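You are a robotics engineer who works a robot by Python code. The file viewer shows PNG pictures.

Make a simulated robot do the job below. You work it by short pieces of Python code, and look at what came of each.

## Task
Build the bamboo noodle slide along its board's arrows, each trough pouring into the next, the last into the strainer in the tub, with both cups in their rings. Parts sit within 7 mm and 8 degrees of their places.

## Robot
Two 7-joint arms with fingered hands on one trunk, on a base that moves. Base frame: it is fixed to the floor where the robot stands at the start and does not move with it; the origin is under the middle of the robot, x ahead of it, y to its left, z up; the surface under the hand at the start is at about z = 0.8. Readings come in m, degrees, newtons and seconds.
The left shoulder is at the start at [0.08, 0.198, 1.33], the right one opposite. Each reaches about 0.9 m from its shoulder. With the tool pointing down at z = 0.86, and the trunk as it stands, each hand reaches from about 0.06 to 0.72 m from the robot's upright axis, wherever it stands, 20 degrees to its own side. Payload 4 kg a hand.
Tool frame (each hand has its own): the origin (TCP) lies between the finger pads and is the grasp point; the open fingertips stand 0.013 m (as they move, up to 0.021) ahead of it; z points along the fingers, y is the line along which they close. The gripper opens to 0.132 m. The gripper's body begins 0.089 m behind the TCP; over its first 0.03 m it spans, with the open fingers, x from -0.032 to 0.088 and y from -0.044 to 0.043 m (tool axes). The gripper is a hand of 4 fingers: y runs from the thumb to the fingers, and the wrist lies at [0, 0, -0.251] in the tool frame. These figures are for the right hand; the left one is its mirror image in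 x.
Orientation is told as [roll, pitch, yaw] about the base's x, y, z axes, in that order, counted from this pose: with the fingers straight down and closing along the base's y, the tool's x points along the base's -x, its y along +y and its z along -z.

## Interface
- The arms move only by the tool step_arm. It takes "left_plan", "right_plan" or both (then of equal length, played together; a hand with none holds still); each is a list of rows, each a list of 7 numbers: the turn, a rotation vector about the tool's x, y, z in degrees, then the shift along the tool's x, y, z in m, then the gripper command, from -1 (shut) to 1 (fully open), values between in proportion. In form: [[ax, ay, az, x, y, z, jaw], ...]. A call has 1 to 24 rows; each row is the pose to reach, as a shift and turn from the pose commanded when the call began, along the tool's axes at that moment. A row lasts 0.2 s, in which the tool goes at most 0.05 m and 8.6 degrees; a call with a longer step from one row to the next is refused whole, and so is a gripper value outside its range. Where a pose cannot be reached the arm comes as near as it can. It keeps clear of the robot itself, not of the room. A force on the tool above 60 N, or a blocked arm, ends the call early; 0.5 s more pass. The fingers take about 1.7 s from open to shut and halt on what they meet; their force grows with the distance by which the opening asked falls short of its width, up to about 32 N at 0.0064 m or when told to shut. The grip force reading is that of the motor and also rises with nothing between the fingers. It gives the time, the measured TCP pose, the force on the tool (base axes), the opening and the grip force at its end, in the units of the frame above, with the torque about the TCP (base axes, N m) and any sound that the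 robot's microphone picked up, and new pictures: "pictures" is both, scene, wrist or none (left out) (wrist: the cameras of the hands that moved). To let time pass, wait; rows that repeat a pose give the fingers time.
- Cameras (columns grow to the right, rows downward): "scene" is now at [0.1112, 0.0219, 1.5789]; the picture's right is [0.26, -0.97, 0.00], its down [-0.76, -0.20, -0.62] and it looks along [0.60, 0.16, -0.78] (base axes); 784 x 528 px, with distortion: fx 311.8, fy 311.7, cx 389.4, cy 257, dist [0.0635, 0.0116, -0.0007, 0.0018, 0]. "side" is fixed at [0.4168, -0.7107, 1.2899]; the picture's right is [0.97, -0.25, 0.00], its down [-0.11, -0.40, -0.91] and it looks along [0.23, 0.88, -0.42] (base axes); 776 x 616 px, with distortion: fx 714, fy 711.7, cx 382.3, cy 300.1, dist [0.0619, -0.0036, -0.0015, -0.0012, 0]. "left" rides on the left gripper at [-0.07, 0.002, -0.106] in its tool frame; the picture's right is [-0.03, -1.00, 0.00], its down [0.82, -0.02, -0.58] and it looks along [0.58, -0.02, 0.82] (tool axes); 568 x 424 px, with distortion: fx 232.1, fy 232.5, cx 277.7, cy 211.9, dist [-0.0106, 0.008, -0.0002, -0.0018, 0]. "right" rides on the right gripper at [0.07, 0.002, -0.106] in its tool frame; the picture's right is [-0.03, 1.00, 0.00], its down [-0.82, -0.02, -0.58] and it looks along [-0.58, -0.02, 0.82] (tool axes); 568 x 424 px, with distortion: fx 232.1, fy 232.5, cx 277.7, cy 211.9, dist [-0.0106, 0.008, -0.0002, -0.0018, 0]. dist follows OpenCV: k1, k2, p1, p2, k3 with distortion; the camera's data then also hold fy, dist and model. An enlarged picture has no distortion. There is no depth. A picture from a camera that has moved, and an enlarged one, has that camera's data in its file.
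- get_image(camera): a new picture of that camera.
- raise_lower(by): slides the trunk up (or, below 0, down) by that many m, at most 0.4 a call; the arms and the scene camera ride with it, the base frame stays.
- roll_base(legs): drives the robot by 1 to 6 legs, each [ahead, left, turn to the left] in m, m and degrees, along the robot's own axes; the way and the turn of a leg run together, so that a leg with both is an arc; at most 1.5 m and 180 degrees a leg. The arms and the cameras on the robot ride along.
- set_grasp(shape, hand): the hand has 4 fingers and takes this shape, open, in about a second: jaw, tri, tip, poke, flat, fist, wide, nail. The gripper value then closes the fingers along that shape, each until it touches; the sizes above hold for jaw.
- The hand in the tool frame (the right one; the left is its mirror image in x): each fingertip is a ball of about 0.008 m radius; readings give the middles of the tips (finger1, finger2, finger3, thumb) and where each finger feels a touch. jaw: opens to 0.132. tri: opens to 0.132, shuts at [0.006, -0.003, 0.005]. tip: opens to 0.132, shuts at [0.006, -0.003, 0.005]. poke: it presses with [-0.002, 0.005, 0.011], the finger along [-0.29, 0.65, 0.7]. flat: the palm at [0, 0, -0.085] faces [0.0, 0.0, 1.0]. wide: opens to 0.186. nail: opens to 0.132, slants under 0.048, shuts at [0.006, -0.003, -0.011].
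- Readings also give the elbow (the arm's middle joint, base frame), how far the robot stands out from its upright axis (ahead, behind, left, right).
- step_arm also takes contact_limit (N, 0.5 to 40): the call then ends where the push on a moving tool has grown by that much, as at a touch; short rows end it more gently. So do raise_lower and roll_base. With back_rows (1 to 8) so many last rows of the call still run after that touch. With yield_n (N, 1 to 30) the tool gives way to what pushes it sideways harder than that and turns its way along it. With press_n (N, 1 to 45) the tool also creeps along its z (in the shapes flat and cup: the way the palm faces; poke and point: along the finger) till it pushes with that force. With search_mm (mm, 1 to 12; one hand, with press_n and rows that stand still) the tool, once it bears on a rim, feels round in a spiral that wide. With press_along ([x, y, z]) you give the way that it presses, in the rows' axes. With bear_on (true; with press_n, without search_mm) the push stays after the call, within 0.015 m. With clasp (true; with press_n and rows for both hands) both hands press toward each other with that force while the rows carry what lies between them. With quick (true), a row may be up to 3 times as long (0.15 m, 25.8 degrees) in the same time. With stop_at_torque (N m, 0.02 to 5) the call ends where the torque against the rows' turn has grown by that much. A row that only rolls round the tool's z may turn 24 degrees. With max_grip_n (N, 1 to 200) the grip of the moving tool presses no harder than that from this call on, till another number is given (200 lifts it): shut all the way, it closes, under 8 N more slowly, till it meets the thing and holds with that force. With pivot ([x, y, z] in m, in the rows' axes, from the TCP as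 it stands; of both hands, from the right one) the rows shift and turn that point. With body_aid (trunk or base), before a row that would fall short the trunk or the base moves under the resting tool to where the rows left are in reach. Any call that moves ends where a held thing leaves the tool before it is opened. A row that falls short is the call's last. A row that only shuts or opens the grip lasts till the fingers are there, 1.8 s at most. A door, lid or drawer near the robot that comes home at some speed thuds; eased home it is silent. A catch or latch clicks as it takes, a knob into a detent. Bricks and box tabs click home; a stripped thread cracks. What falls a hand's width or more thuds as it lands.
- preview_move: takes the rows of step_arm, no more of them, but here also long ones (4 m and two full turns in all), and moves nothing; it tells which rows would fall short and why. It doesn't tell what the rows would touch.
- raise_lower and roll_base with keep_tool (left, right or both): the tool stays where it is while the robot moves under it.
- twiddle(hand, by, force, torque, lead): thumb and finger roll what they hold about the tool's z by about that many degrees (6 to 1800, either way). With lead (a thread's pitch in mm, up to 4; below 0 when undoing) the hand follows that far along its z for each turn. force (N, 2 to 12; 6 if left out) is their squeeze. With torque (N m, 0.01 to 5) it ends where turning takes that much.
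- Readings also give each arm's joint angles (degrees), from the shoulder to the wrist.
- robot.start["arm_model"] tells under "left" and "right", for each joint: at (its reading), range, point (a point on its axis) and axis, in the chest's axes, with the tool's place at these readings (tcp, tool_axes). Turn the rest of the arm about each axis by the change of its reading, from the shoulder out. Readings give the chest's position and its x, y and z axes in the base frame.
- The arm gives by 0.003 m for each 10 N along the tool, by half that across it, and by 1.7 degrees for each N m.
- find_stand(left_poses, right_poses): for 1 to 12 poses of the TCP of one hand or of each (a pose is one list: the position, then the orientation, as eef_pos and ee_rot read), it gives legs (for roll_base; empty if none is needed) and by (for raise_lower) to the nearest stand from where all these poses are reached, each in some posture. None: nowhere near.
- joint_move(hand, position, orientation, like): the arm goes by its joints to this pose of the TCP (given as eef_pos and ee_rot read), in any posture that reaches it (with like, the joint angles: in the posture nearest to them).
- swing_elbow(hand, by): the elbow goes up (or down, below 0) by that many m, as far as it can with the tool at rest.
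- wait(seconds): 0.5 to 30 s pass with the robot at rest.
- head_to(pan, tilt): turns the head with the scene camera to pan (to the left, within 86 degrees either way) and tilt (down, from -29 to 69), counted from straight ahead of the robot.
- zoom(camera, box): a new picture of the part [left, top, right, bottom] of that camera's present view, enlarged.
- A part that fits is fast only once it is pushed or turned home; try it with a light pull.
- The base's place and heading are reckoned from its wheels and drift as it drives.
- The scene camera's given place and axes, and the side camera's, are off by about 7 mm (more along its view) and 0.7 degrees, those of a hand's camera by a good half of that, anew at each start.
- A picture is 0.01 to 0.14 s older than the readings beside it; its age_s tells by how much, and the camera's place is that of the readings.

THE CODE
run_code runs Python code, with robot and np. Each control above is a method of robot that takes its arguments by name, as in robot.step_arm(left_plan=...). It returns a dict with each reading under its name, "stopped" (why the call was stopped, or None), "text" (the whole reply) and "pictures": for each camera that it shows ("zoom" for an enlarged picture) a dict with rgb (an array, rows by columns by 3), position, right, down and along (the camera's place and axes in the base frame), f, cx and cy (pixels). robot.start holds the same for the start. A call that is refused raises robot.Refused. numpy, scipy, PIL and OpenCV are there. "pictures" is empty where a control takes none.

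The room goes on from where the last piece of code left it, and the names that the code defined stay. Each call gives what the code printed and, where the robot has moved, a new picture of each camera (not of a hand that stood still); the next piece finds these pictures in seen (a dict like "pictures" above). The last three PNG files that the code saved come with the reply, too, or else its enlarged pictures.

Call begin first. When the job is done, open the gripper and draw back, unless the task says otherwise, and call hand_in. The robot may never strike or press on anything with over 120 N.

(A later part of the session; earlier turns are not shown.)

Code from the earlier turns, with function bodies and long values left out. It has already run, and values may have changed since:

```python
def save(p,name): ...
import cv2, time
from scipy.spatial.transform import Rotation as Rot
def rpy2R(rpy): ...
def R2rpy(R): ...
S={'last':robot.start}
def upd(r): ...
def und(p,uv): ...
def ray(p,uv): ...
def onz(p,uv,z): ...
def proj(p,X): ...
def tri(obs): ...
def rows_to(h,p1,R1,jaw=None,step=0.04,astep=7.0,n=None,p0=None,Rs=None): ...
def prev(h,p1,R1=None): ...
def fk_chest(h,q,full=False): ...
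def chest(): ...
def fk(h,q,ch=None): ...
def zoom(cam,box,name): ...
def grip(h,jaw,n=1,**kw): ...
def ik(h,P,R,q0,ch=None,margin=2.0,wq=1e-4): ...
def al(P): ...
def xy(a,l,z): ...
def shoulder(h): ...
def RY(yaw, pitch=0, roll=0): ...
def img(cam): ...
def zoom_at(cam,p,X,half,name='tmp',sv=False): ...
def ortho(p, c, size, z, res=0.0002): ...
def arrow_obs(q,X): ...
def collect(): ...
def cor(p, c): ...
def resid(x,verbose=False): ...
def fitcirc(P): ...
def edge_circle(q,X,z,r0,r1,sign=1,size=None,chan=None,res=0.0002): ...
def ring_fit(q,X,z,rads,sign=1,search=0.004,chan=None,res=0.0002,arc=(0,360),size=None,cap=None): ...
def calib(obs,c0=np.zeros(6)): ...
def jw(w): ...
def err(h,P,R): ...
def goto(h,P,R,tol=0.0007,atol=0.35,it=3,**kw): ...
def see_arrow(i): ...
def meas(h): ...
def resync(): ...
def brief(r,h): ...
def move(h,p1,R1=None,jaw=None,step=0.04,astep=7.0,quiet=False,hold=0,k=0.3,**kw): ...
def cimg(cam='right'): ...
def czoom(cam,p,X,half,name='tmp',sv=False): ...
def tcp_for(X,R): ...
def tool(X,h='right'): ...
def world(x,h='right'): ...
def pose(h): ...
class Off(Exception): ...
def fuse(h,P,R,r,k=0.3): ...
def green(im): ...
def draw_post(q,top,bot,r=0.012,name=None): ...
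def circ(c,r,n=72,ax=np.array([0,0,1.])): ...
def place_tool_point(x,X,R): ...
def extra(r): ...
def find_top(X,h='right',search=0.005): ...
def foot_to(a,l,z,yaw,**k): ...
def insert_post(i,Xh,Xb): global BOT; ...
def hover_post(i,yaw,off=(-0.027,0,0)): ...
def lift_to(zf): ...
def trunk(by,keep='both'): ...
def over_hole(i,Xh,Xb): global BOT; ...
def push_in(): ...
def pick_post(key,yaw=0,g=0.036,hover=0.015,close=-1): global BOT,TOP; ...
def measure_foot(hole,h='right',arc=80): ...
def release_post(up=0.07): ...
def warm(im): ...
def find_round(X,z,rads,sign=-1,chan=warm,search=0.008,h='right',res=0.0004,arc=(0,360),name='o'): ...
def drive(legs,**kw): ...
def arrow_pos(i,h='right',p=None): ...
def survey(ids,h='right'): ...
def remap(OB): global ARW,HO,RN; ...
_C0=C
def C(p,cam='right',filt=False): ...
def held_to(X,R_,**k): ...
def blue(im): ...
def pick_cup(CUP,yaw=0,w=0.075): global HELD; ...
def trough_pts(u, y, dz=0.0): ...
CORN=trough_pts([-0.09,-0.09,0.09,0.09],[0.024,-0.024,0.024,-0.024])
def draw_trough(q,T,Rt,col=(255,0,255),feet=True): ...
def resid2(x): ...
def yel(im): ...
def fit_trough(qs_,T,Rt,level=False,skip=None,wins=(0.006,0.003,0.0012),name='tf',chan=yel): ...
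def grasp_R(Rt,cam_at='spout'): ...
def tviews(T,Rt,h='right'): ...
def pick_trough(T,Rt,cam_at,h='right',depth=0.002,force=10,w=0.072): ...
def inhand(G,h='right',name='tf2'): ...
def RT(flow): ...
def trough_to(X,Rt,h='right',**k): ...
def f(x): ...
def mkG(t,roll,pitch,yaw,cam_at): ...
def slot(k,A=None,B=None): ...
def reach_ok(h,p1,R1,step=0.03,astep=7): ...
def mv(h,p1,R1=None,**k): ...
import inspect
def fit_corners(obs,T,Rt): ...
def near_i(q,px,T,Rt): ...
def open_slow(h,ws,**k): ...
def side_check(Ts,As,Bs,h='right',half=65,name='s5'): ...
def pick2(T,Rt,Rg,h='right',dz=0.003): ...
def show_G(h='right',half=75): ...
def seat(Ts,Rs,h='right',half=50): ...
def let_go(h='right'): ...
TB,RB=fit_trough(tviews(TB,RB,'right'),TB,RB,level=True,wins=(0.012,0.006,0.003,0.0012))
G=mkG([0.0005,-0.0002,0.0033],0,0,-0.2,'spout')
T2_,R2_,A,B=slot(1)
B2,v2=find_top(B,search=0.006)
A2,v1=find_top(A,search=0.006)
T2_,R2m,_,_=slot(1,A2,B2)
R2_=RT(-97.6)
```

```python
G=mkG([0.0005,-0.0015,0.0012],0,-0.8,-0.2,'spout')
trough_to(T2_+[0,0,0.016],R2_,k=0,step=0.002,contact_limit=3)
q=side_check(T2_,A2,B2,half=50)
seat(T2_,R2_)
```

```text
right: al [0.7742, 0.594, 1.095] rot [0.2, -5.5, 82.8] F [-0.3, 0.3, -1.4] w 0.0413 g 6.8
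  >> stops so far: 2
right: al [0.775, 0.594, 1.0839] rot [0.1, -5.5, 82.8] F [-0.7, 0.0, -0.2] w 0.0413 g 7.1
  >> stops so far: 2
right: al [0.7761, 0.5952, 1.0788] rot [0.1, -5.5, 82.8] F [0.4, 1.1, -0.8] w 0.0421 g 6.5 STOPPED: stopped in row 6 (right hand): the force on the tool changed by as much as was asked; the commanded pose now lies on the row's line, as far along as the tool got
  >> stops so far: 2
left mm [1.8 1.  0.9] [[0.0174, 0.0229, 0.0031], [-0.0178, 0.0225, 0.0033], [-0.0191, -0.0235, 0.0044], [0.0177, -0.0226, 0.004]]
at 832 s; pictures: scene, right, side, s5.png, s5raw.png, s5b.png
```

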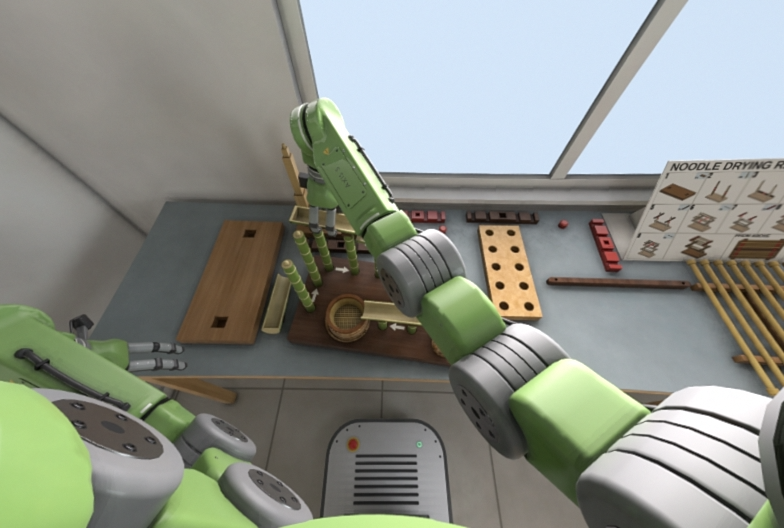

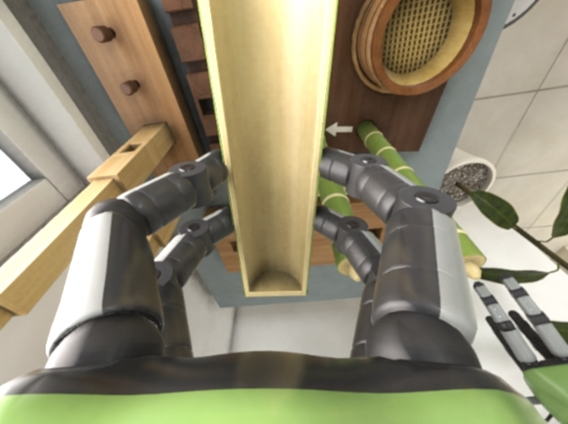

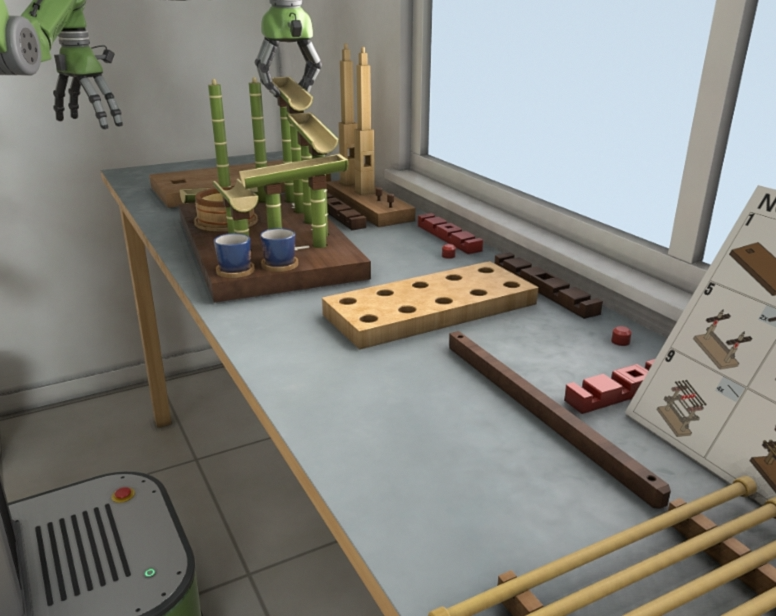

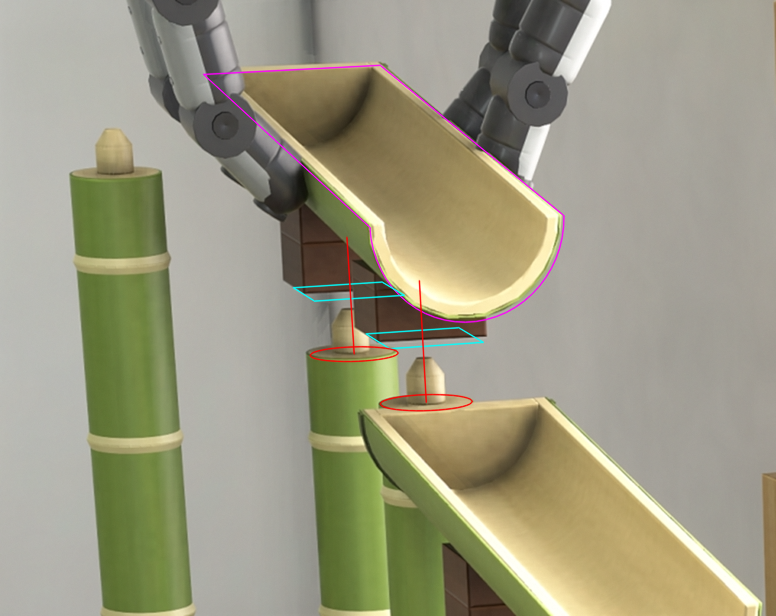

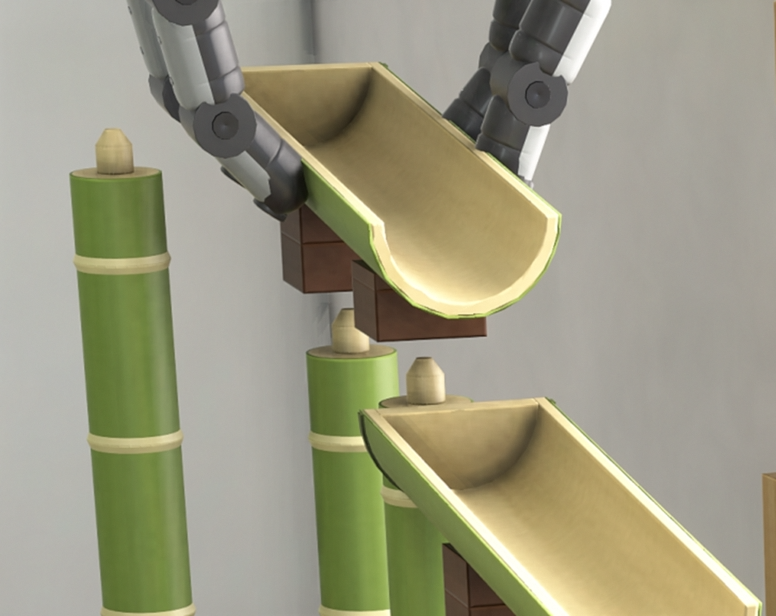

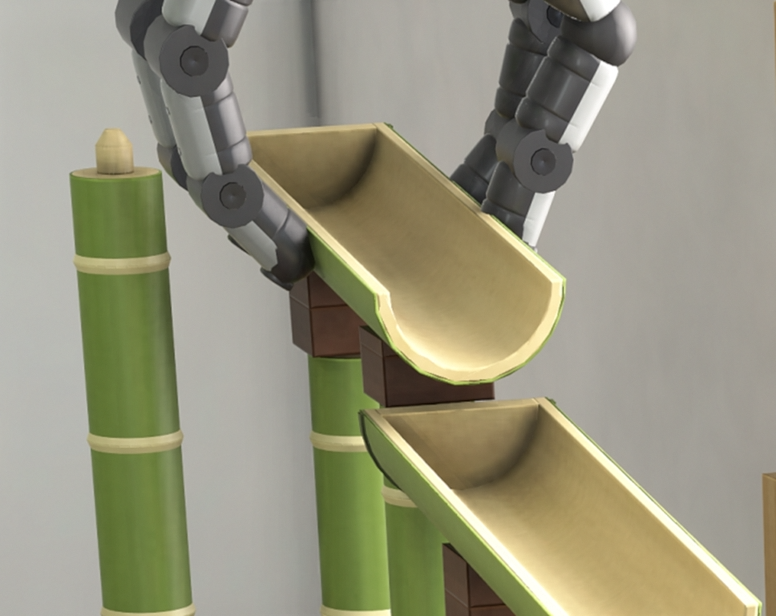

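```python
let_go()
q=czoom('side',cimg('side'),T2_+[0,0,-0.025],50,'s5',False); save(q['rgb'],'s5b.png')
P,R_=pose('right')
mv('right',P+[0,0,0.035],R_,step=0.02)
mv('right',xy(0.69,0.675,1.15),RY(83,-5),step=0.025,hold=2,k=0.5)
T1,R1,A,B=slot(0)
A1,v1=find_top(A+xy(0.002,0.003,0),search=0.006); B1,v2=find_top(B+xy(0.002,0.003,0),search=0.006)
save(np.hstack([v1,v2]),'pegs.png'); print(np.linalg.norm(A1-B1))
```

```text
right: al [0.7753, 0.5954, 1.081] rot [0.1, -5.5, 82.8] F [-0.7, -1.5, 0.1] w 0.0667 g 0.0 Fm [-0.08, 0.1, -0.14]
  tips [[0.0182, 0.041, 0.0046], [-0.0185, 0.0405, 0.005], [-0.0182, -0.0408, 0.006], [0.0181, -0.0426, 0.0055]]
  >> stops so far: 2
right: al [0.7741, 0.5945, 1.1124] rot [0.1, -5.6, 82.8] F [-0.8, 0.7, 0.3] w 0.0667 g 0.0
  >> stops so far: 2
right: al [0.7755, 0.5947, 1.1463] rot [0.1, -5.5, 82.8] F [-0.7, -0.5, -0.3] w 0.0668 g 0.0
  >> stops so far: 2
right: al [0.6899, 0.6746, 1.1493] rot [-0.4, -5.0, 82.7] F [0.0, 0.0, -0.5] w 0.0668 g 0.1 Fm [-0.04, 0.21, 0.15]
  >> stops so far: 2
top [0.6497 0.6712 1.0805] shift mm [0.6 0.5 0. ] r 0.0113 score 0.87
top [0.7292 0.6605 1.0805] shift mm [0.4 0.2 0. ] r 0.0112 score 0.84
0.08021888991758887
at 838 s; pictures: scene, right, side, s5b.png, pegs.png
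```

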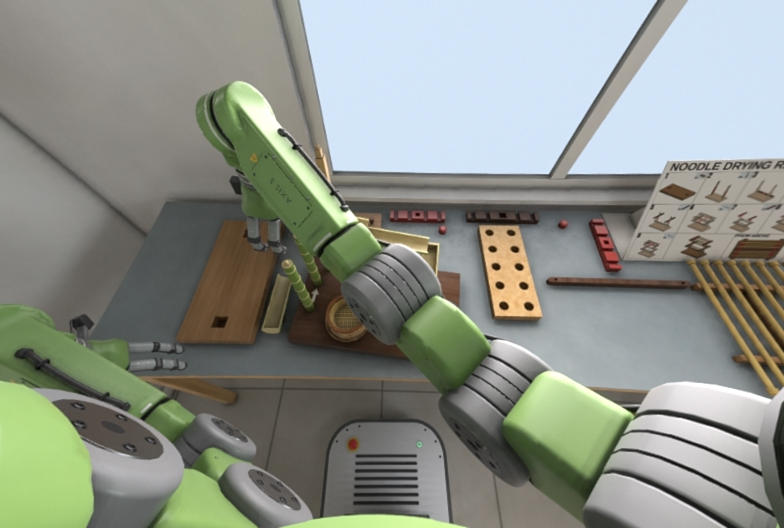

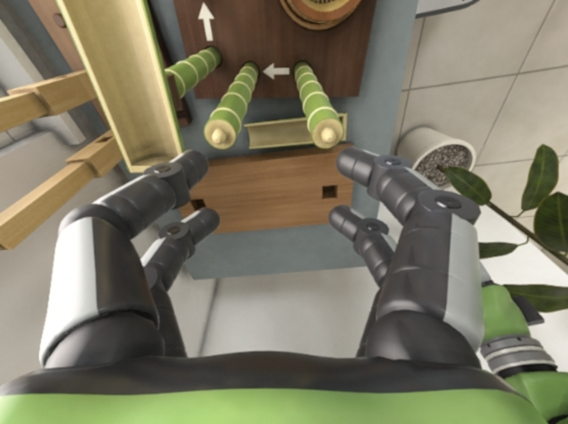

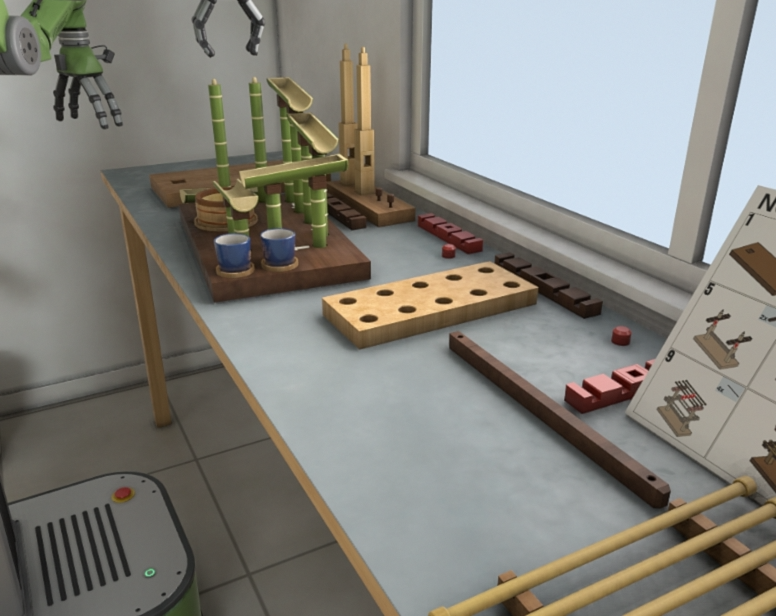

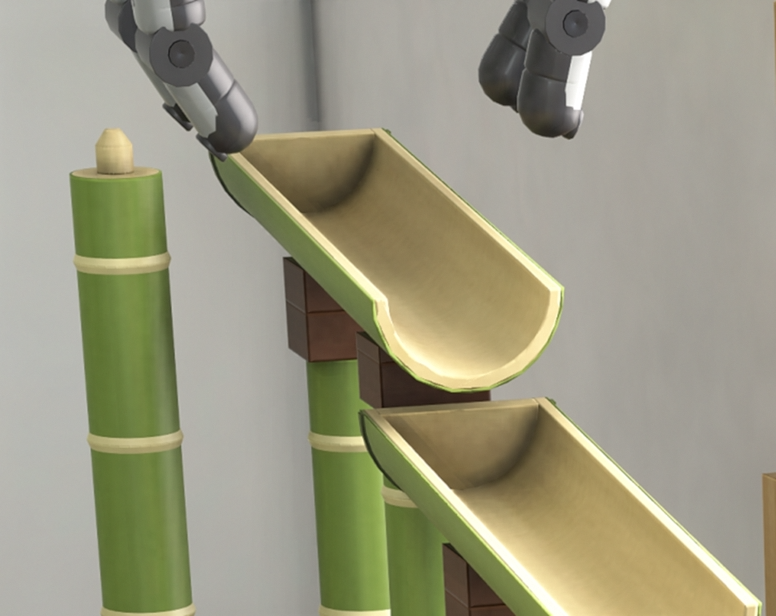

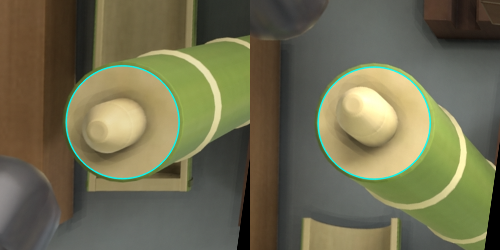

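```python
TE=xy(0.657,0.788,0.8398); RE=RT(0)
p=cimg('right'); qE=czoom('right',p,TE,70,'E',False); save(draw_trough(qE,TE,RE),'E.png')
ps=cimg('scene'); qEs=czoom('scene',ps,TE,70,'Es',False); save(qEs['rgb'],'Es.png')
```

```text
at 838 s; pictures: E.png, Es.png
```

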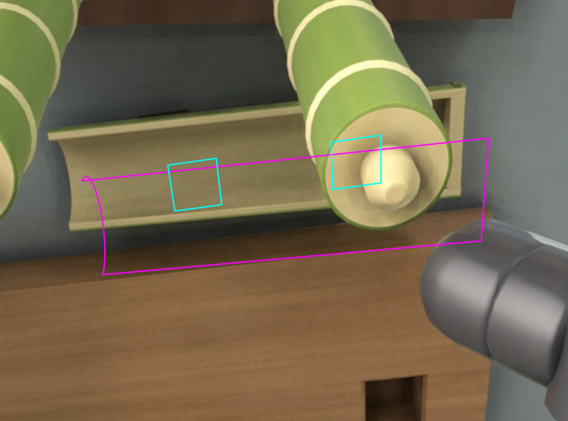

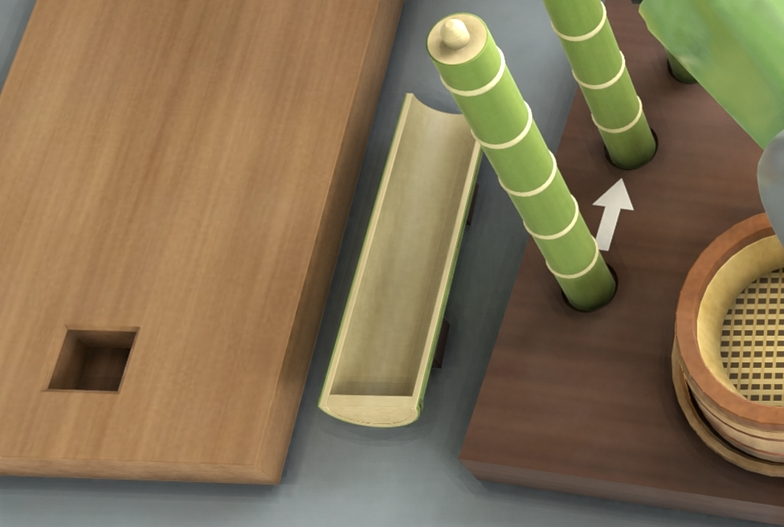

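```python
print(proj(qE,TE+CORN@RE.T).round(0))
cs=[]
for px,z in [((466,87),0.8476),((461,194),0.8476),((48,134),0.832),((69,229),0.832)]:
    X=onz(qE,px,z); X=np.array(X).reshape(-1); cs.append(X); print(al(X))
cs=np.array(cs); TE=cs.mean(0); d=cs[2:].mean(0)-cs[:2].mean(0); RE=Rot.from_euler('z',np.arctan2(d[1],d[0])).as_matrix()
print(al(TE),np.degrees(np.arctan2(d[1],d[0]))-14,np.linalg.norm(d))
# distractor board edge (bottom at table, top at ~0.83)
for px,z in [((10,264),0.798),((480,208),0.798),((10,287),0.83),((420,230),0.83),((510,18),0.8353),((100,24),0.8353)]:
    print(px,al(np.array(onz(qE,px,z)).reshape(-1)))
print([tuple(al(X)[:2]) for X in (A1,B1)])
```

```text
[[481. 240.]
 [488. 138.]
 [102. 274.]
 [ 82. 180.]]
[0.5778 0.7412 0.8476]
[0.5775 0.7879 0.8476]
[0.7569 0.741  0.832 ]
[0.7576 0.7864 0.832 ]
[0.6675 0.7642 0.8398] -0.27440090756920377 0.18024843761862364
(10, 264) [0.7991 0.8166 0.798 ]
(480, 208) [0.5552 0.8203 0.798 ]
(10, 287) [0.7938 0.8134 0.83  ]
(420, 230) [0.5917 0.8117 0.83  ]
(510, 18) [0.5584 0.7204 0.8353]
(100, 24) [0.7248 0.699  0.8353]
[(np.float64(0.6497327816007421), np.float64(0.671161643562272)), (np.float64(0.7292393461459364), np.float64(0.6604950370807764))]
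at 838 s; pictures: none, as the robot has not moved
```

```python
mv('right',xy(0.72,0.42,1.15),RY(70),step=0.04)
mv('right',xy(0.74,0.20,1.12),RY(45),step=0.04)
mv('right',xy(0.70,0.02,1.04),RY(20),step=0.04)
print(S['last']['head pan, tilt']); HP0=list(S['last']['head pan, tilt'])
r=upd(robot.head_to(pan=86,tilt=45)); pl=r['pictures']['scene']
vis=pl['rgb'].copy()
for z,col in ((0,(255,0,0)),):
    for a in np.arange(-0.4,0.51,0.1):
        for l in np.arange(0.6,1.41,0.1):
            X=xy(a,l,z)
            if (X-pl['position'])@pl['along']>0.2:
                u,v=proj(pl,[X])[0]
                if 0<u<784 and 0<v<528: cv2.circle(vis,(int(u),int(v)),2,col if abs(a)>0.01 and abs(l-1)>0.01 else (0,0,255),-1)
save(cv2.resize(vis,None,fx=1.4,fy=1.4),'left.png')
```

```text
right: al [0.7183, 0.4214, 1.149] rot [0.1, -0.2, 70.0] F [0.1, 0.5, 0.6] w 0.0668 g 0.1
  >> stops so far: 2
right: al [0.7404, 0.1991, 1.1177] rot [0.0, -0.1, 45.1] F [1.1, 0.3, -0.5] w 0.0668 g 0.1
  >> stops so far: 2
right: al [0.6985, 0.0208, 1.038] rot [0.0, -0.1, 20.1] F [0.3, -0.3, 0.0] w 0.0668 g 0.0
  >> stops so far: 2
[0.0, 58.0]
at 847 s; pictures: scene, right, side, left.png
```

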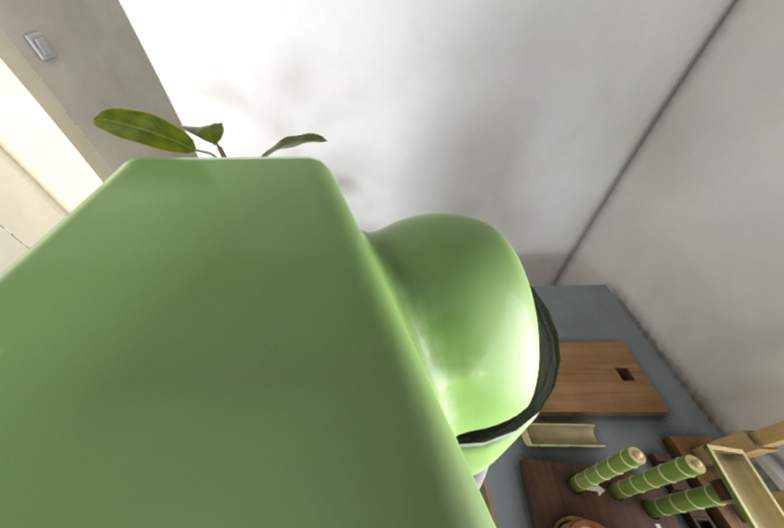

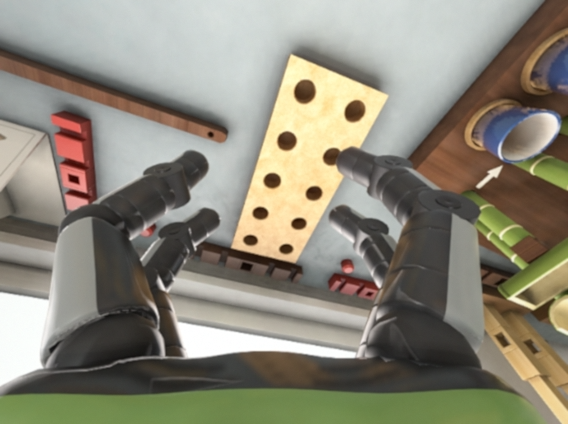

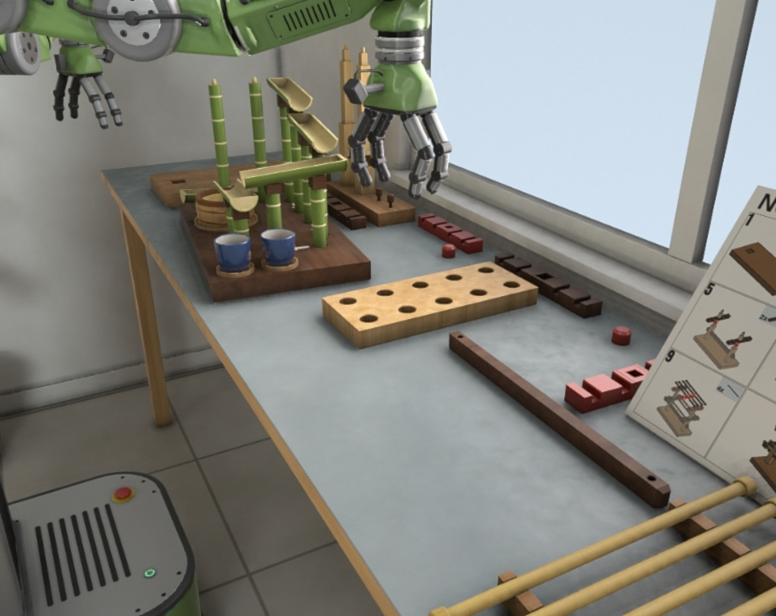

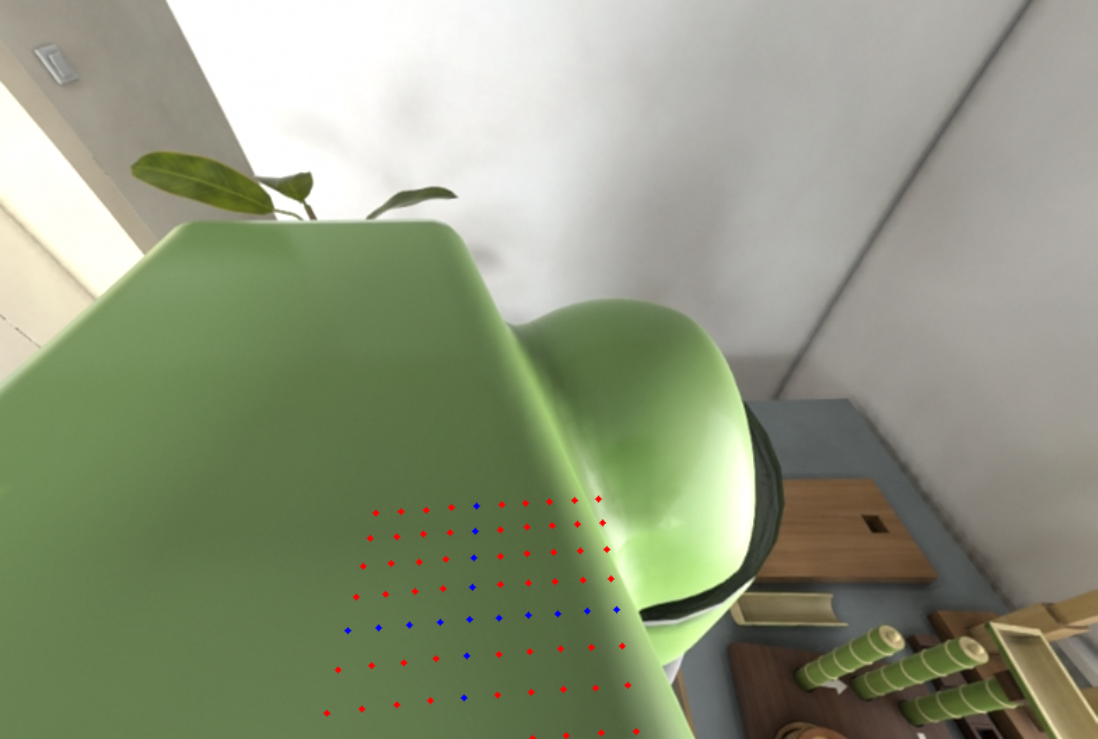

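```python
r=upd(robot.head_to(pan=0,tilt=58))
resync()
pa=cimg('left'); print(al(pose('left')[0]))
mv('left',xy(0.60,0.93,1.02),RY(20),step=0.03)
mv('left',xy(0.66,0.92,1.06),RY(-5,-10),step=0.03,hold=2)
pb=cimg('left')
def grid(p):
    vis=cv2.resize(p['rgb'],None,fx=1.5,fy=1.5)
    for a in np.arange(-1.0,0.51,0.1):
        for l in np.arange(0.2,1.41,0.1):
            X=xy(a,l,0)
            if (X-p['position'])@p['along']>0.2:
                u,v=proj(p,[X])[0]*1.5
                if 0<u<852 and 0<v<560: cv2.circle(vis,(int(u),int(v)),2,(255,0,0) if abs(a)>0.01 and abs(l-1)>0.01 else (0,0,255),-1)
    return vis
save(grid(pa),'la.png'); save(grid(pb),'lb.png')
```

```text
[0.4395 0.9471 0.9892]
left: al [0.5996, 0.9323, 1.0205] rot [0.1, 0.0, 20.4] F [-0.5, -0.3, 0.4] w 0.1317 g 0.0
  >> stops so far: 2
left: al [0.6601, 0.9192, 1.0598] rot [0.2, -10.2, -5.2] F [-0.5, 0.1, 0.6] w 0.1317 g 0.1 Fm [-0.01, 0.41, 0.1]
  >> stops so far: 2
at 852 s; pictures: scene, left, side, la.png, lb.png
```

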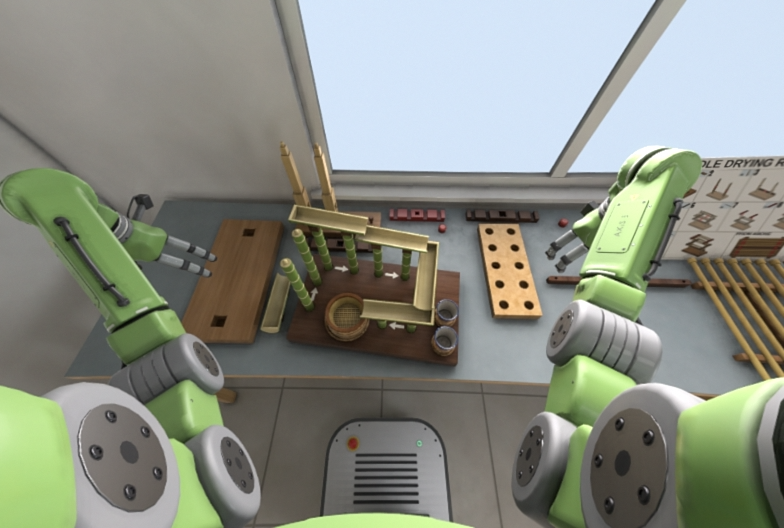

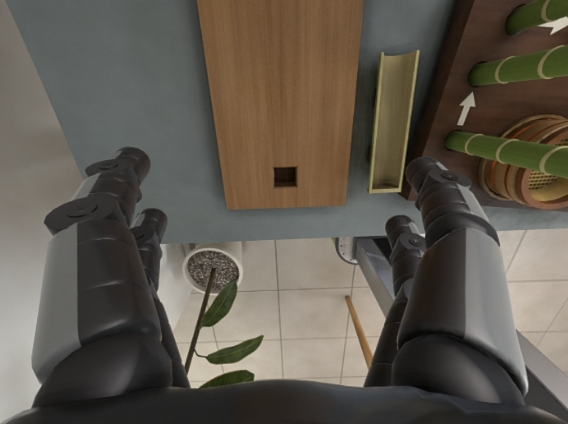

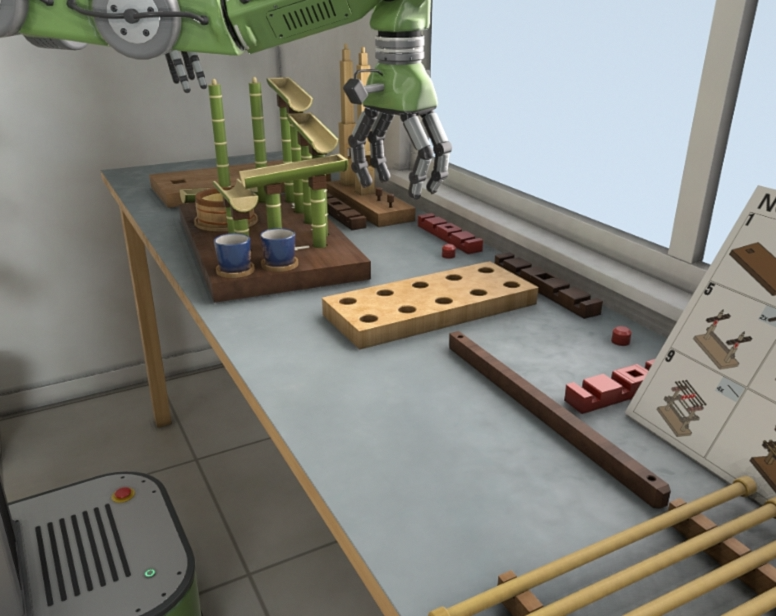

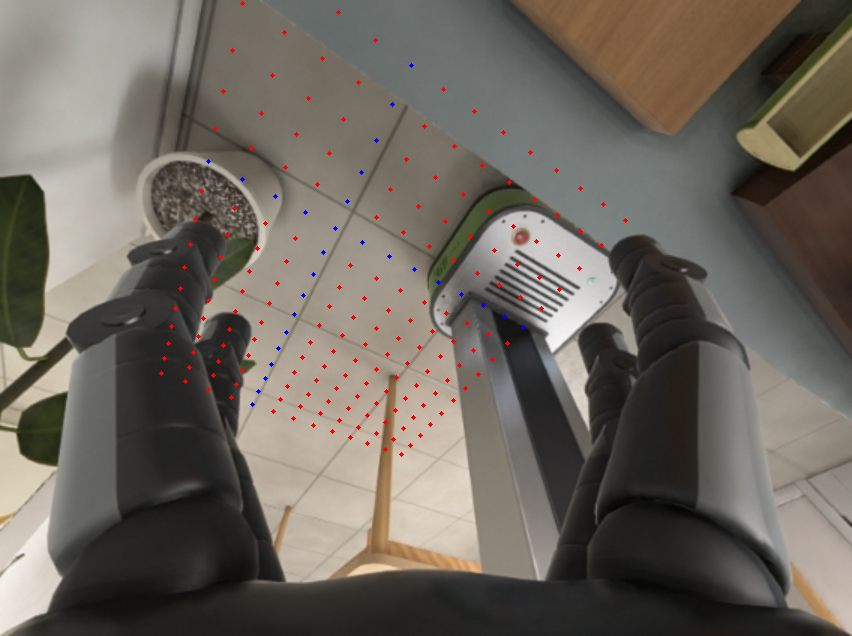

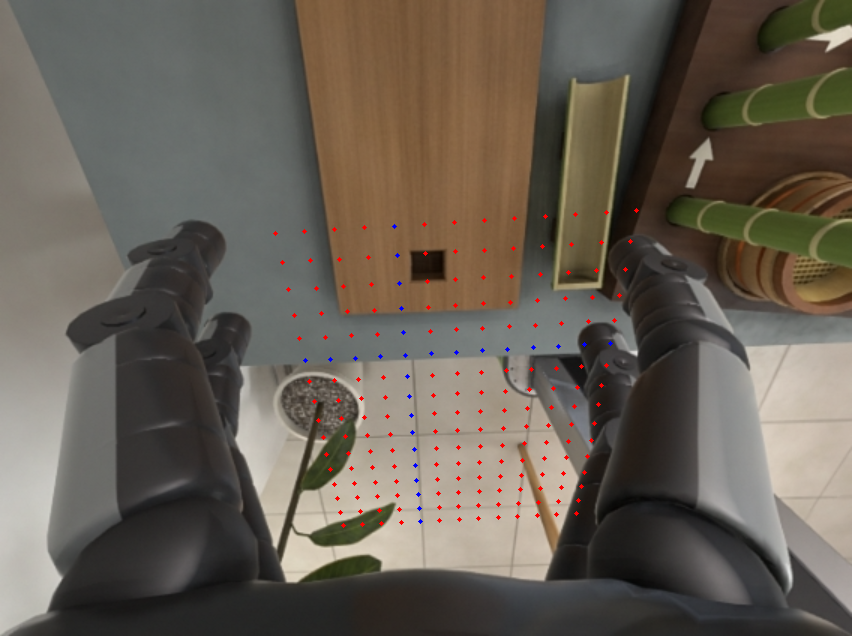

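```python
mv('left',xy(0.70,0.88,1.06),RY(0),step=0.03)
drive([[-0.10,0.07,0]])
print(al(pose('right')[0]),al(pose('left')[0]))
import types
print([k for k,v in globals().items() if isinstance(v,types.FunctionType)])
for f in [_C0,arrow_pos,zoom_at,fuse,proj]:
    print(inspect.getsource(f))
```

```text
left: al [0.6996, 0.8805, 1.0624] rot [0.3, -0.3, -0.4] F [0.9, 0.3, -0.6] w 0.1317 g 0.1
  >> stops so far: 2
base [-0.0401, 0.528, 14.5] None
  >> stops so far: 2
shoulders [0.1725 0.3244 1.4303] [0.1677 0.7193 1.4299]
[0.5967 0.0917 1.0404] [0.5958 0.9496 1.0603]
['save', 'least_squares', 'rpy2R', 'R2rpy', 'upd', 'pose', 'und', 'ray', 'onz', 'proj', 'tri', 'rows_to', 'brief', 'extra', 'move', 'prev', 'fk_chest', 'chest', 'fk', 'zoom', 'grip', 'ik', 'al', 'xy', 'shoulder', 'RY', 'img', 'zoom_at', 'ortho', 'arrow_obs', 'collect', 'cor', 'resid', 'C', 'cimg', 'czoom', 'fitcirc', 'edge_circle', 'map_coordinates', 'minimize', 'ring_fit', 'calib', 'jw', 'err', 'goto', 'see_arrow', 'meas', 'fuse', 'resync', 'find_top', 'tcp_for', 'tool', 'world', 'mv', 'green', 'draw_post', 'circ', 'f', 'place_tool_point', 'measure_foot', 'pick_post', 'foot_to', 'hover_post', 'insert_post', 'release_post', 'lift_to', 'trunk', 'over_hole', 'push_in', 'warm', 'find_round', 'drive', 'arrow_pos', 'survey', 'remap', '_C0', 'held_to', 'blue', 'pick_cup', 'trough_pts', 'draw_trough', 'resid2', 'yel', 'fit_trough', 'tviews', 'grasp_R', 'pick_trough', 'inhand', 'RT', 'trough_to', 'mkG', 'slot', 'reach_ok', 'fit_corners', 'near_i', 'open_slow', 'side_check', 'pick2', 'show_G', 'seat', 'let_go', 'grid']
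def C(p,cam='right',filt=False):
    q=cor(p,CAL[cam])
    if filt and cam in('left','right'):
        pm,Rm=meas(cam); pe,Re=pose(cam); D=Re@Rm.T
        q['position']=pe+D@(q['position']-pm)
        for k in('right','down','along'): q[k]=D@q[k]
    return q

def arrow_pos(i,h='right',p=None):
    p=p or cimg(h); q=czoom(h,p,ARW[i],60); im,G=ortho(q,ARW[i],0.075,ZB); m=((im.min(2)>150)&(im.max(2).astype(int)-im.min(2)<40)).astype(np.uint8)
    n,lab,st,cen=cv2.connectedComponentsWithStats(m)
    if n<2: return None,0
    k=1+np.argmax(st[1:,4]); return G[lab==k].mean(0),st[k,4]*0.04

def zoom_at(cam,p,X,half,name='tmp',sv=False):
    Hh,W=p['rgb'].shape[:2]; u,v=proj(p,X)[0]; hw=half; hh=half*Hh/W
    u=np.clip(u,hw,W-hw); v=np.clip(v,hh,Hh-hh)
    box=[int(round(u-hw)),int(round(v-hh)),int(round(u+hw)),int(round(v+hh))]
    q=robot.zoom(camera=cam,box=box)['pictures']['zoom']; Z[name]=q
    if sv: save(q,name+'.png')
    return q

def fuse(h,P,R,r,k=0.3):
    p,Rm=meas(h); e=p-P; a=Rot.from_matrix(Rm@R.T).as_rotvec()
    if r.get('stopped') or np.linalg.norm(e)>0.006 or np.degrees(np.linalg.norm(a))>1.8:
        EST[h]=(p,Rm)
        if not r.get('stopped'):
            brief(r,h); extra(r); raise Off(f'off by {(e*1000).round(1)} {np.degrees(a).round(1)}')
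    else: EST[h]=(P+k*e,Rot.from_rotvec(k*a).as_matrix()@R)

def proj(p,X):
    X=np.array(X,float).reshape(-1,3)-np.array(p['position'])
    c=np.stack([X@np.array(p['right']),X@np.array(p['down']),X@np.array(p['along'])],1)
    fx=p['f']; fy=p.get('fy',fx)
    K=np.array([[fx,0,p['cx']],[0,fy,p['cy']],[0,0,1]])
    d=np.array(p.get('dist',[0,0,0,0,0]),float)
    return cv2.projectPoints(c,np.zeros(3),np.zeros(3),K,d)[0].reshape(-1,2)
at 855 s; pictures: scene, right, left, side
```

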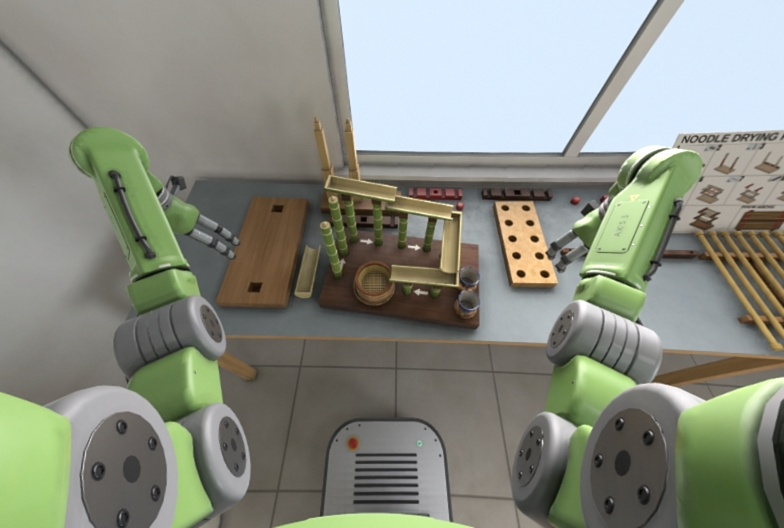

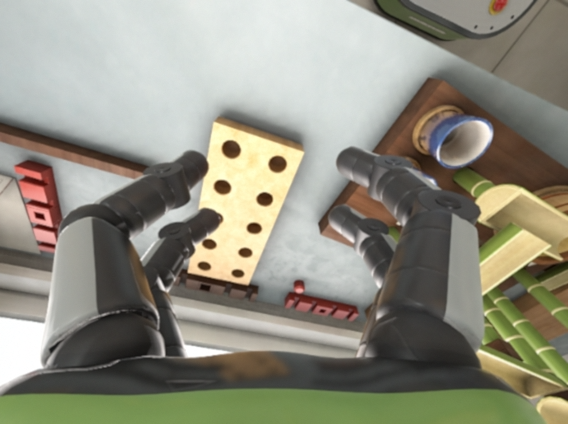

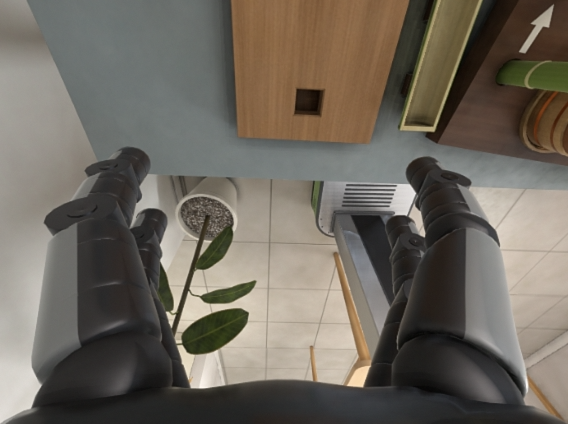

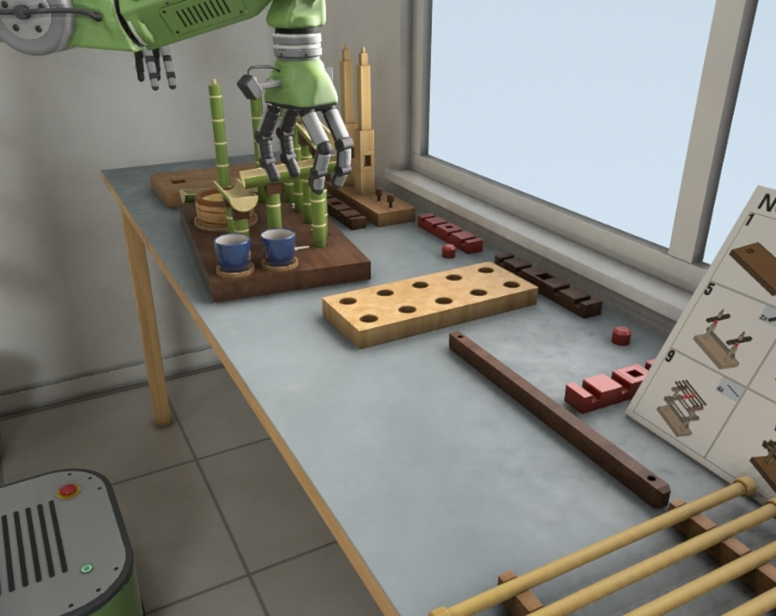

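```python
mv('right',xy(0.72,0.10,1.07),RY(20),step=0.04)
grip('left',jw(0.0668),n=1)
mv('left',xy(0.60,0.90,0.97),RY(0),step=0.03,hold=2,k=0.5)
p=cimg('left')
HOLE=np.array(onz(seen['left'],(309,102),0.835)).reshape(-1); print(al(HOLE))
q=czoom('left',p,HOLE,60); im,Gd=ortho(q,HOLE,0.07,0.835); save(im,'hole.png')
```

```text
right: al [0.7228, 0.0982, 1.0704] rot [0.3, 0.3, 19.9] F [-1.1, 0.0, 0.0] w 0.0668 g 0.1
  >> stops so far: 2
left: al [0.5985, 0.9487, 1.0652] rot [0.2, 0.1, -0.3] F [-0.8, 0.1, -0.3] w 0.0665 g 0.1 Fm [-0.1, -0.02, 0.11]
  tips [[-0.0175, 0.0414, 0.0061], [0.018, 0.041, 0.0055], [0.0181, -0.041, 0.0065], [-0.0177, -0.0423, 0.0048]]
  >> stops so far: 2
left: al [0.6018, 0.8992, 0.9732] rot [0.1, 0.4, 0.3] F [0.3, -0.7, -0.1] w 0.0665 g 0.0 Fm [-0.2, -0.32, -0.51]
  >> stops so far: 2
[0.6092 0.9098 0.835 ]
at 861 s; pictures: scene, right, left, side, hole.png
```

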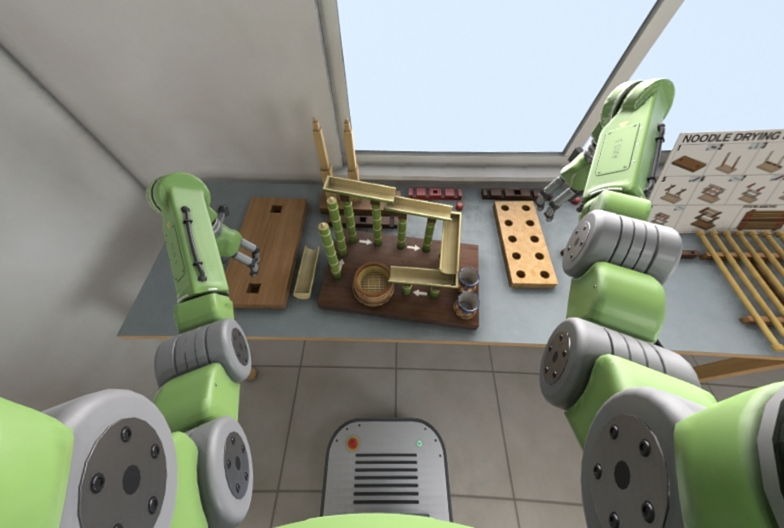

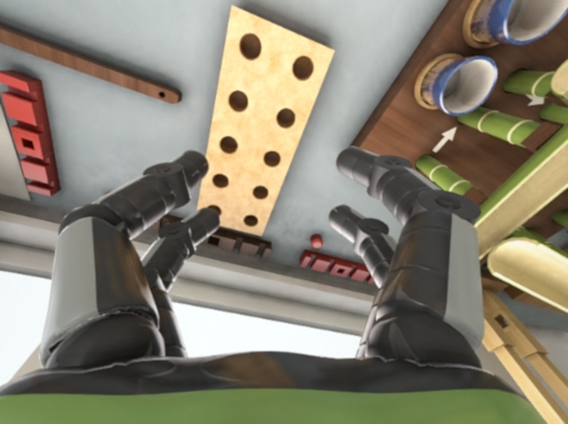

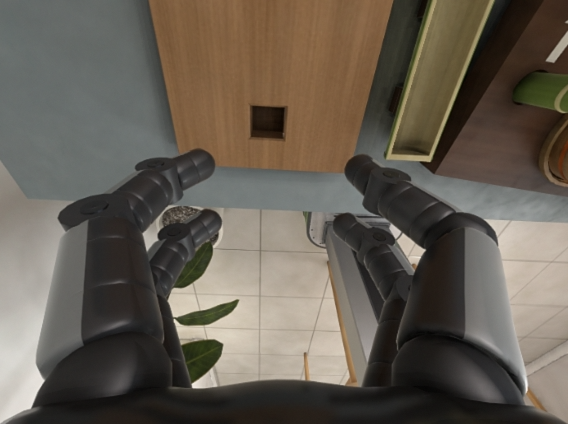

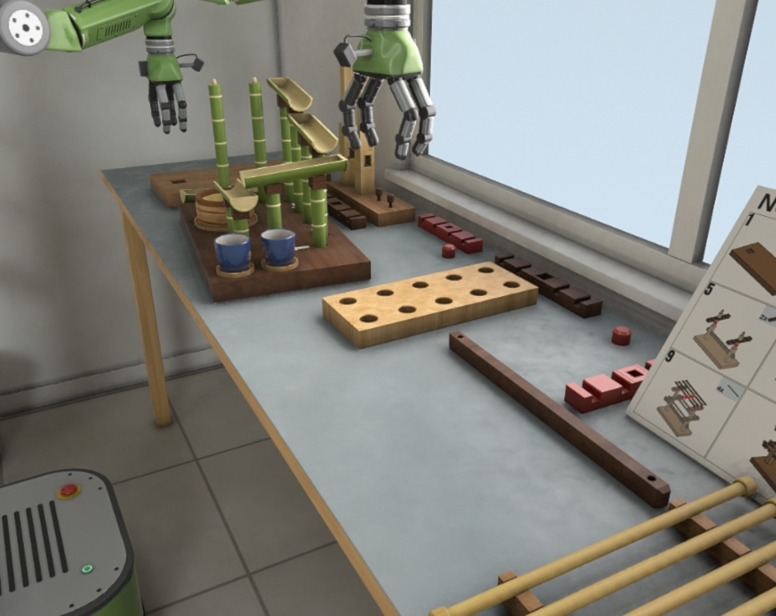

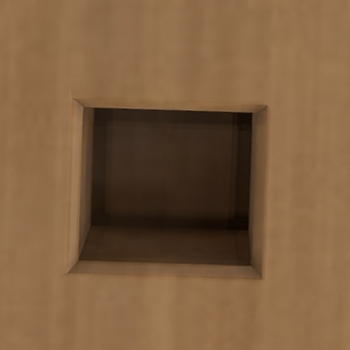

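```python
def hole_obs():
    p=cimg('left'); d=np.linalg.norm(p['position']-HOLE); q=czoom('left',p,HOLE,max(48,int(232*0.05/d)))
    im,Gd=ortho(q,HOLE,0.06,0.833); g=cv2.GaussianBlur(im.astype(float).mean(2),(0,0),1.2)
    bg=np.median(np.r_[g[:15].ravel(),g[-15:].ravel(),g[:,:15].ravel(),g[:,-15:].ravel()])
    m=(g<0.72*bg).astype(np.uint8); n,lab,st,cen=cv2.connectedComponentsWithStats(m); k=1+np.argmax(st[1:,4])
    cnt=cv2.convexHull(np.argwhere(lab==k)[:,::-1].astype(np.int32)); mm=np.zeros_like(m); cv2.fillConvexPoly(mm,cnt,1)
    X=Gd[mm>0].mean(0); vis=im.copy(); cv2.polylines(vis,[cnt],True,(0,255,255),1)
    print('hole',al(X),'area',round(mm.sum()*0.04)); return (q,proj(q,[X])[0],mm.sum()*0.04),vis
HOBS=[];HV=[]
o,v=hole_obs(); HOBS.append(o); HV.append(v)
for yaw,pit,hz,dx in [(0,0,0.065,0.0),(-50,0,0.07,0),(-90,0,0.10,0),(-30,12,0.19,0.0),(50,0,0.07,0),(90,0,0.10,0),(20,-12,0.18,-0.04)]:
    R_=RY(yaw,pit); Pt=np.r_[HOLE[:2],0.833]+[0,0,hz]+RY(yaw)@np.array([0.01+dx,0,0])
    try:
        mv('left',Pt,R_,step=0.03,astep=8,hold=2,k=0.4,quiet=True)
        o,v=hole_obs(); HOBS.append(o); HV.append(v)
    except Off as e: print('OFF',yaw,e)
while len(HV)%4: HV.append(HV[0]*0)
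save(np.vstack([np.hstack(HV[i:i+4]) for i in range(0,len(HV),4)]),'holes.png')
```

```text
hole [0.6054 0.9105 0.833 ] area 1274
  >> stops so far: 2
hole [0.6064 0.9085 0.833 ] area 1313
  >> stops so far: 2
hole [0.6054 0.9103 0.833 ] area 1293
  >> stops so far: 2
hole [0.6044 0.9114 0.833 ] area 1263
  >> stops so far: 2
hole [0.6056 0.9094 0.833 ] area 1263
  >> stops so far: 2
hole [0.6076 0.9094 0.833 ] area 1333
OFF 90 preview: left hand would fall short: row 5, 6 (row 5: joint 4, 7 at its end (1 is at the shoulder); short by 0.006 m and 7.0 degrees; another posture of the arm reaches the last pose; with body_aid the robot looks for a place from which the rows are in reach)
  >> stops so far: 2
hole [0.6071 0.9099 0.833 ] area 1283
at 872 s; pictures: scene, left, side, holes.png
```

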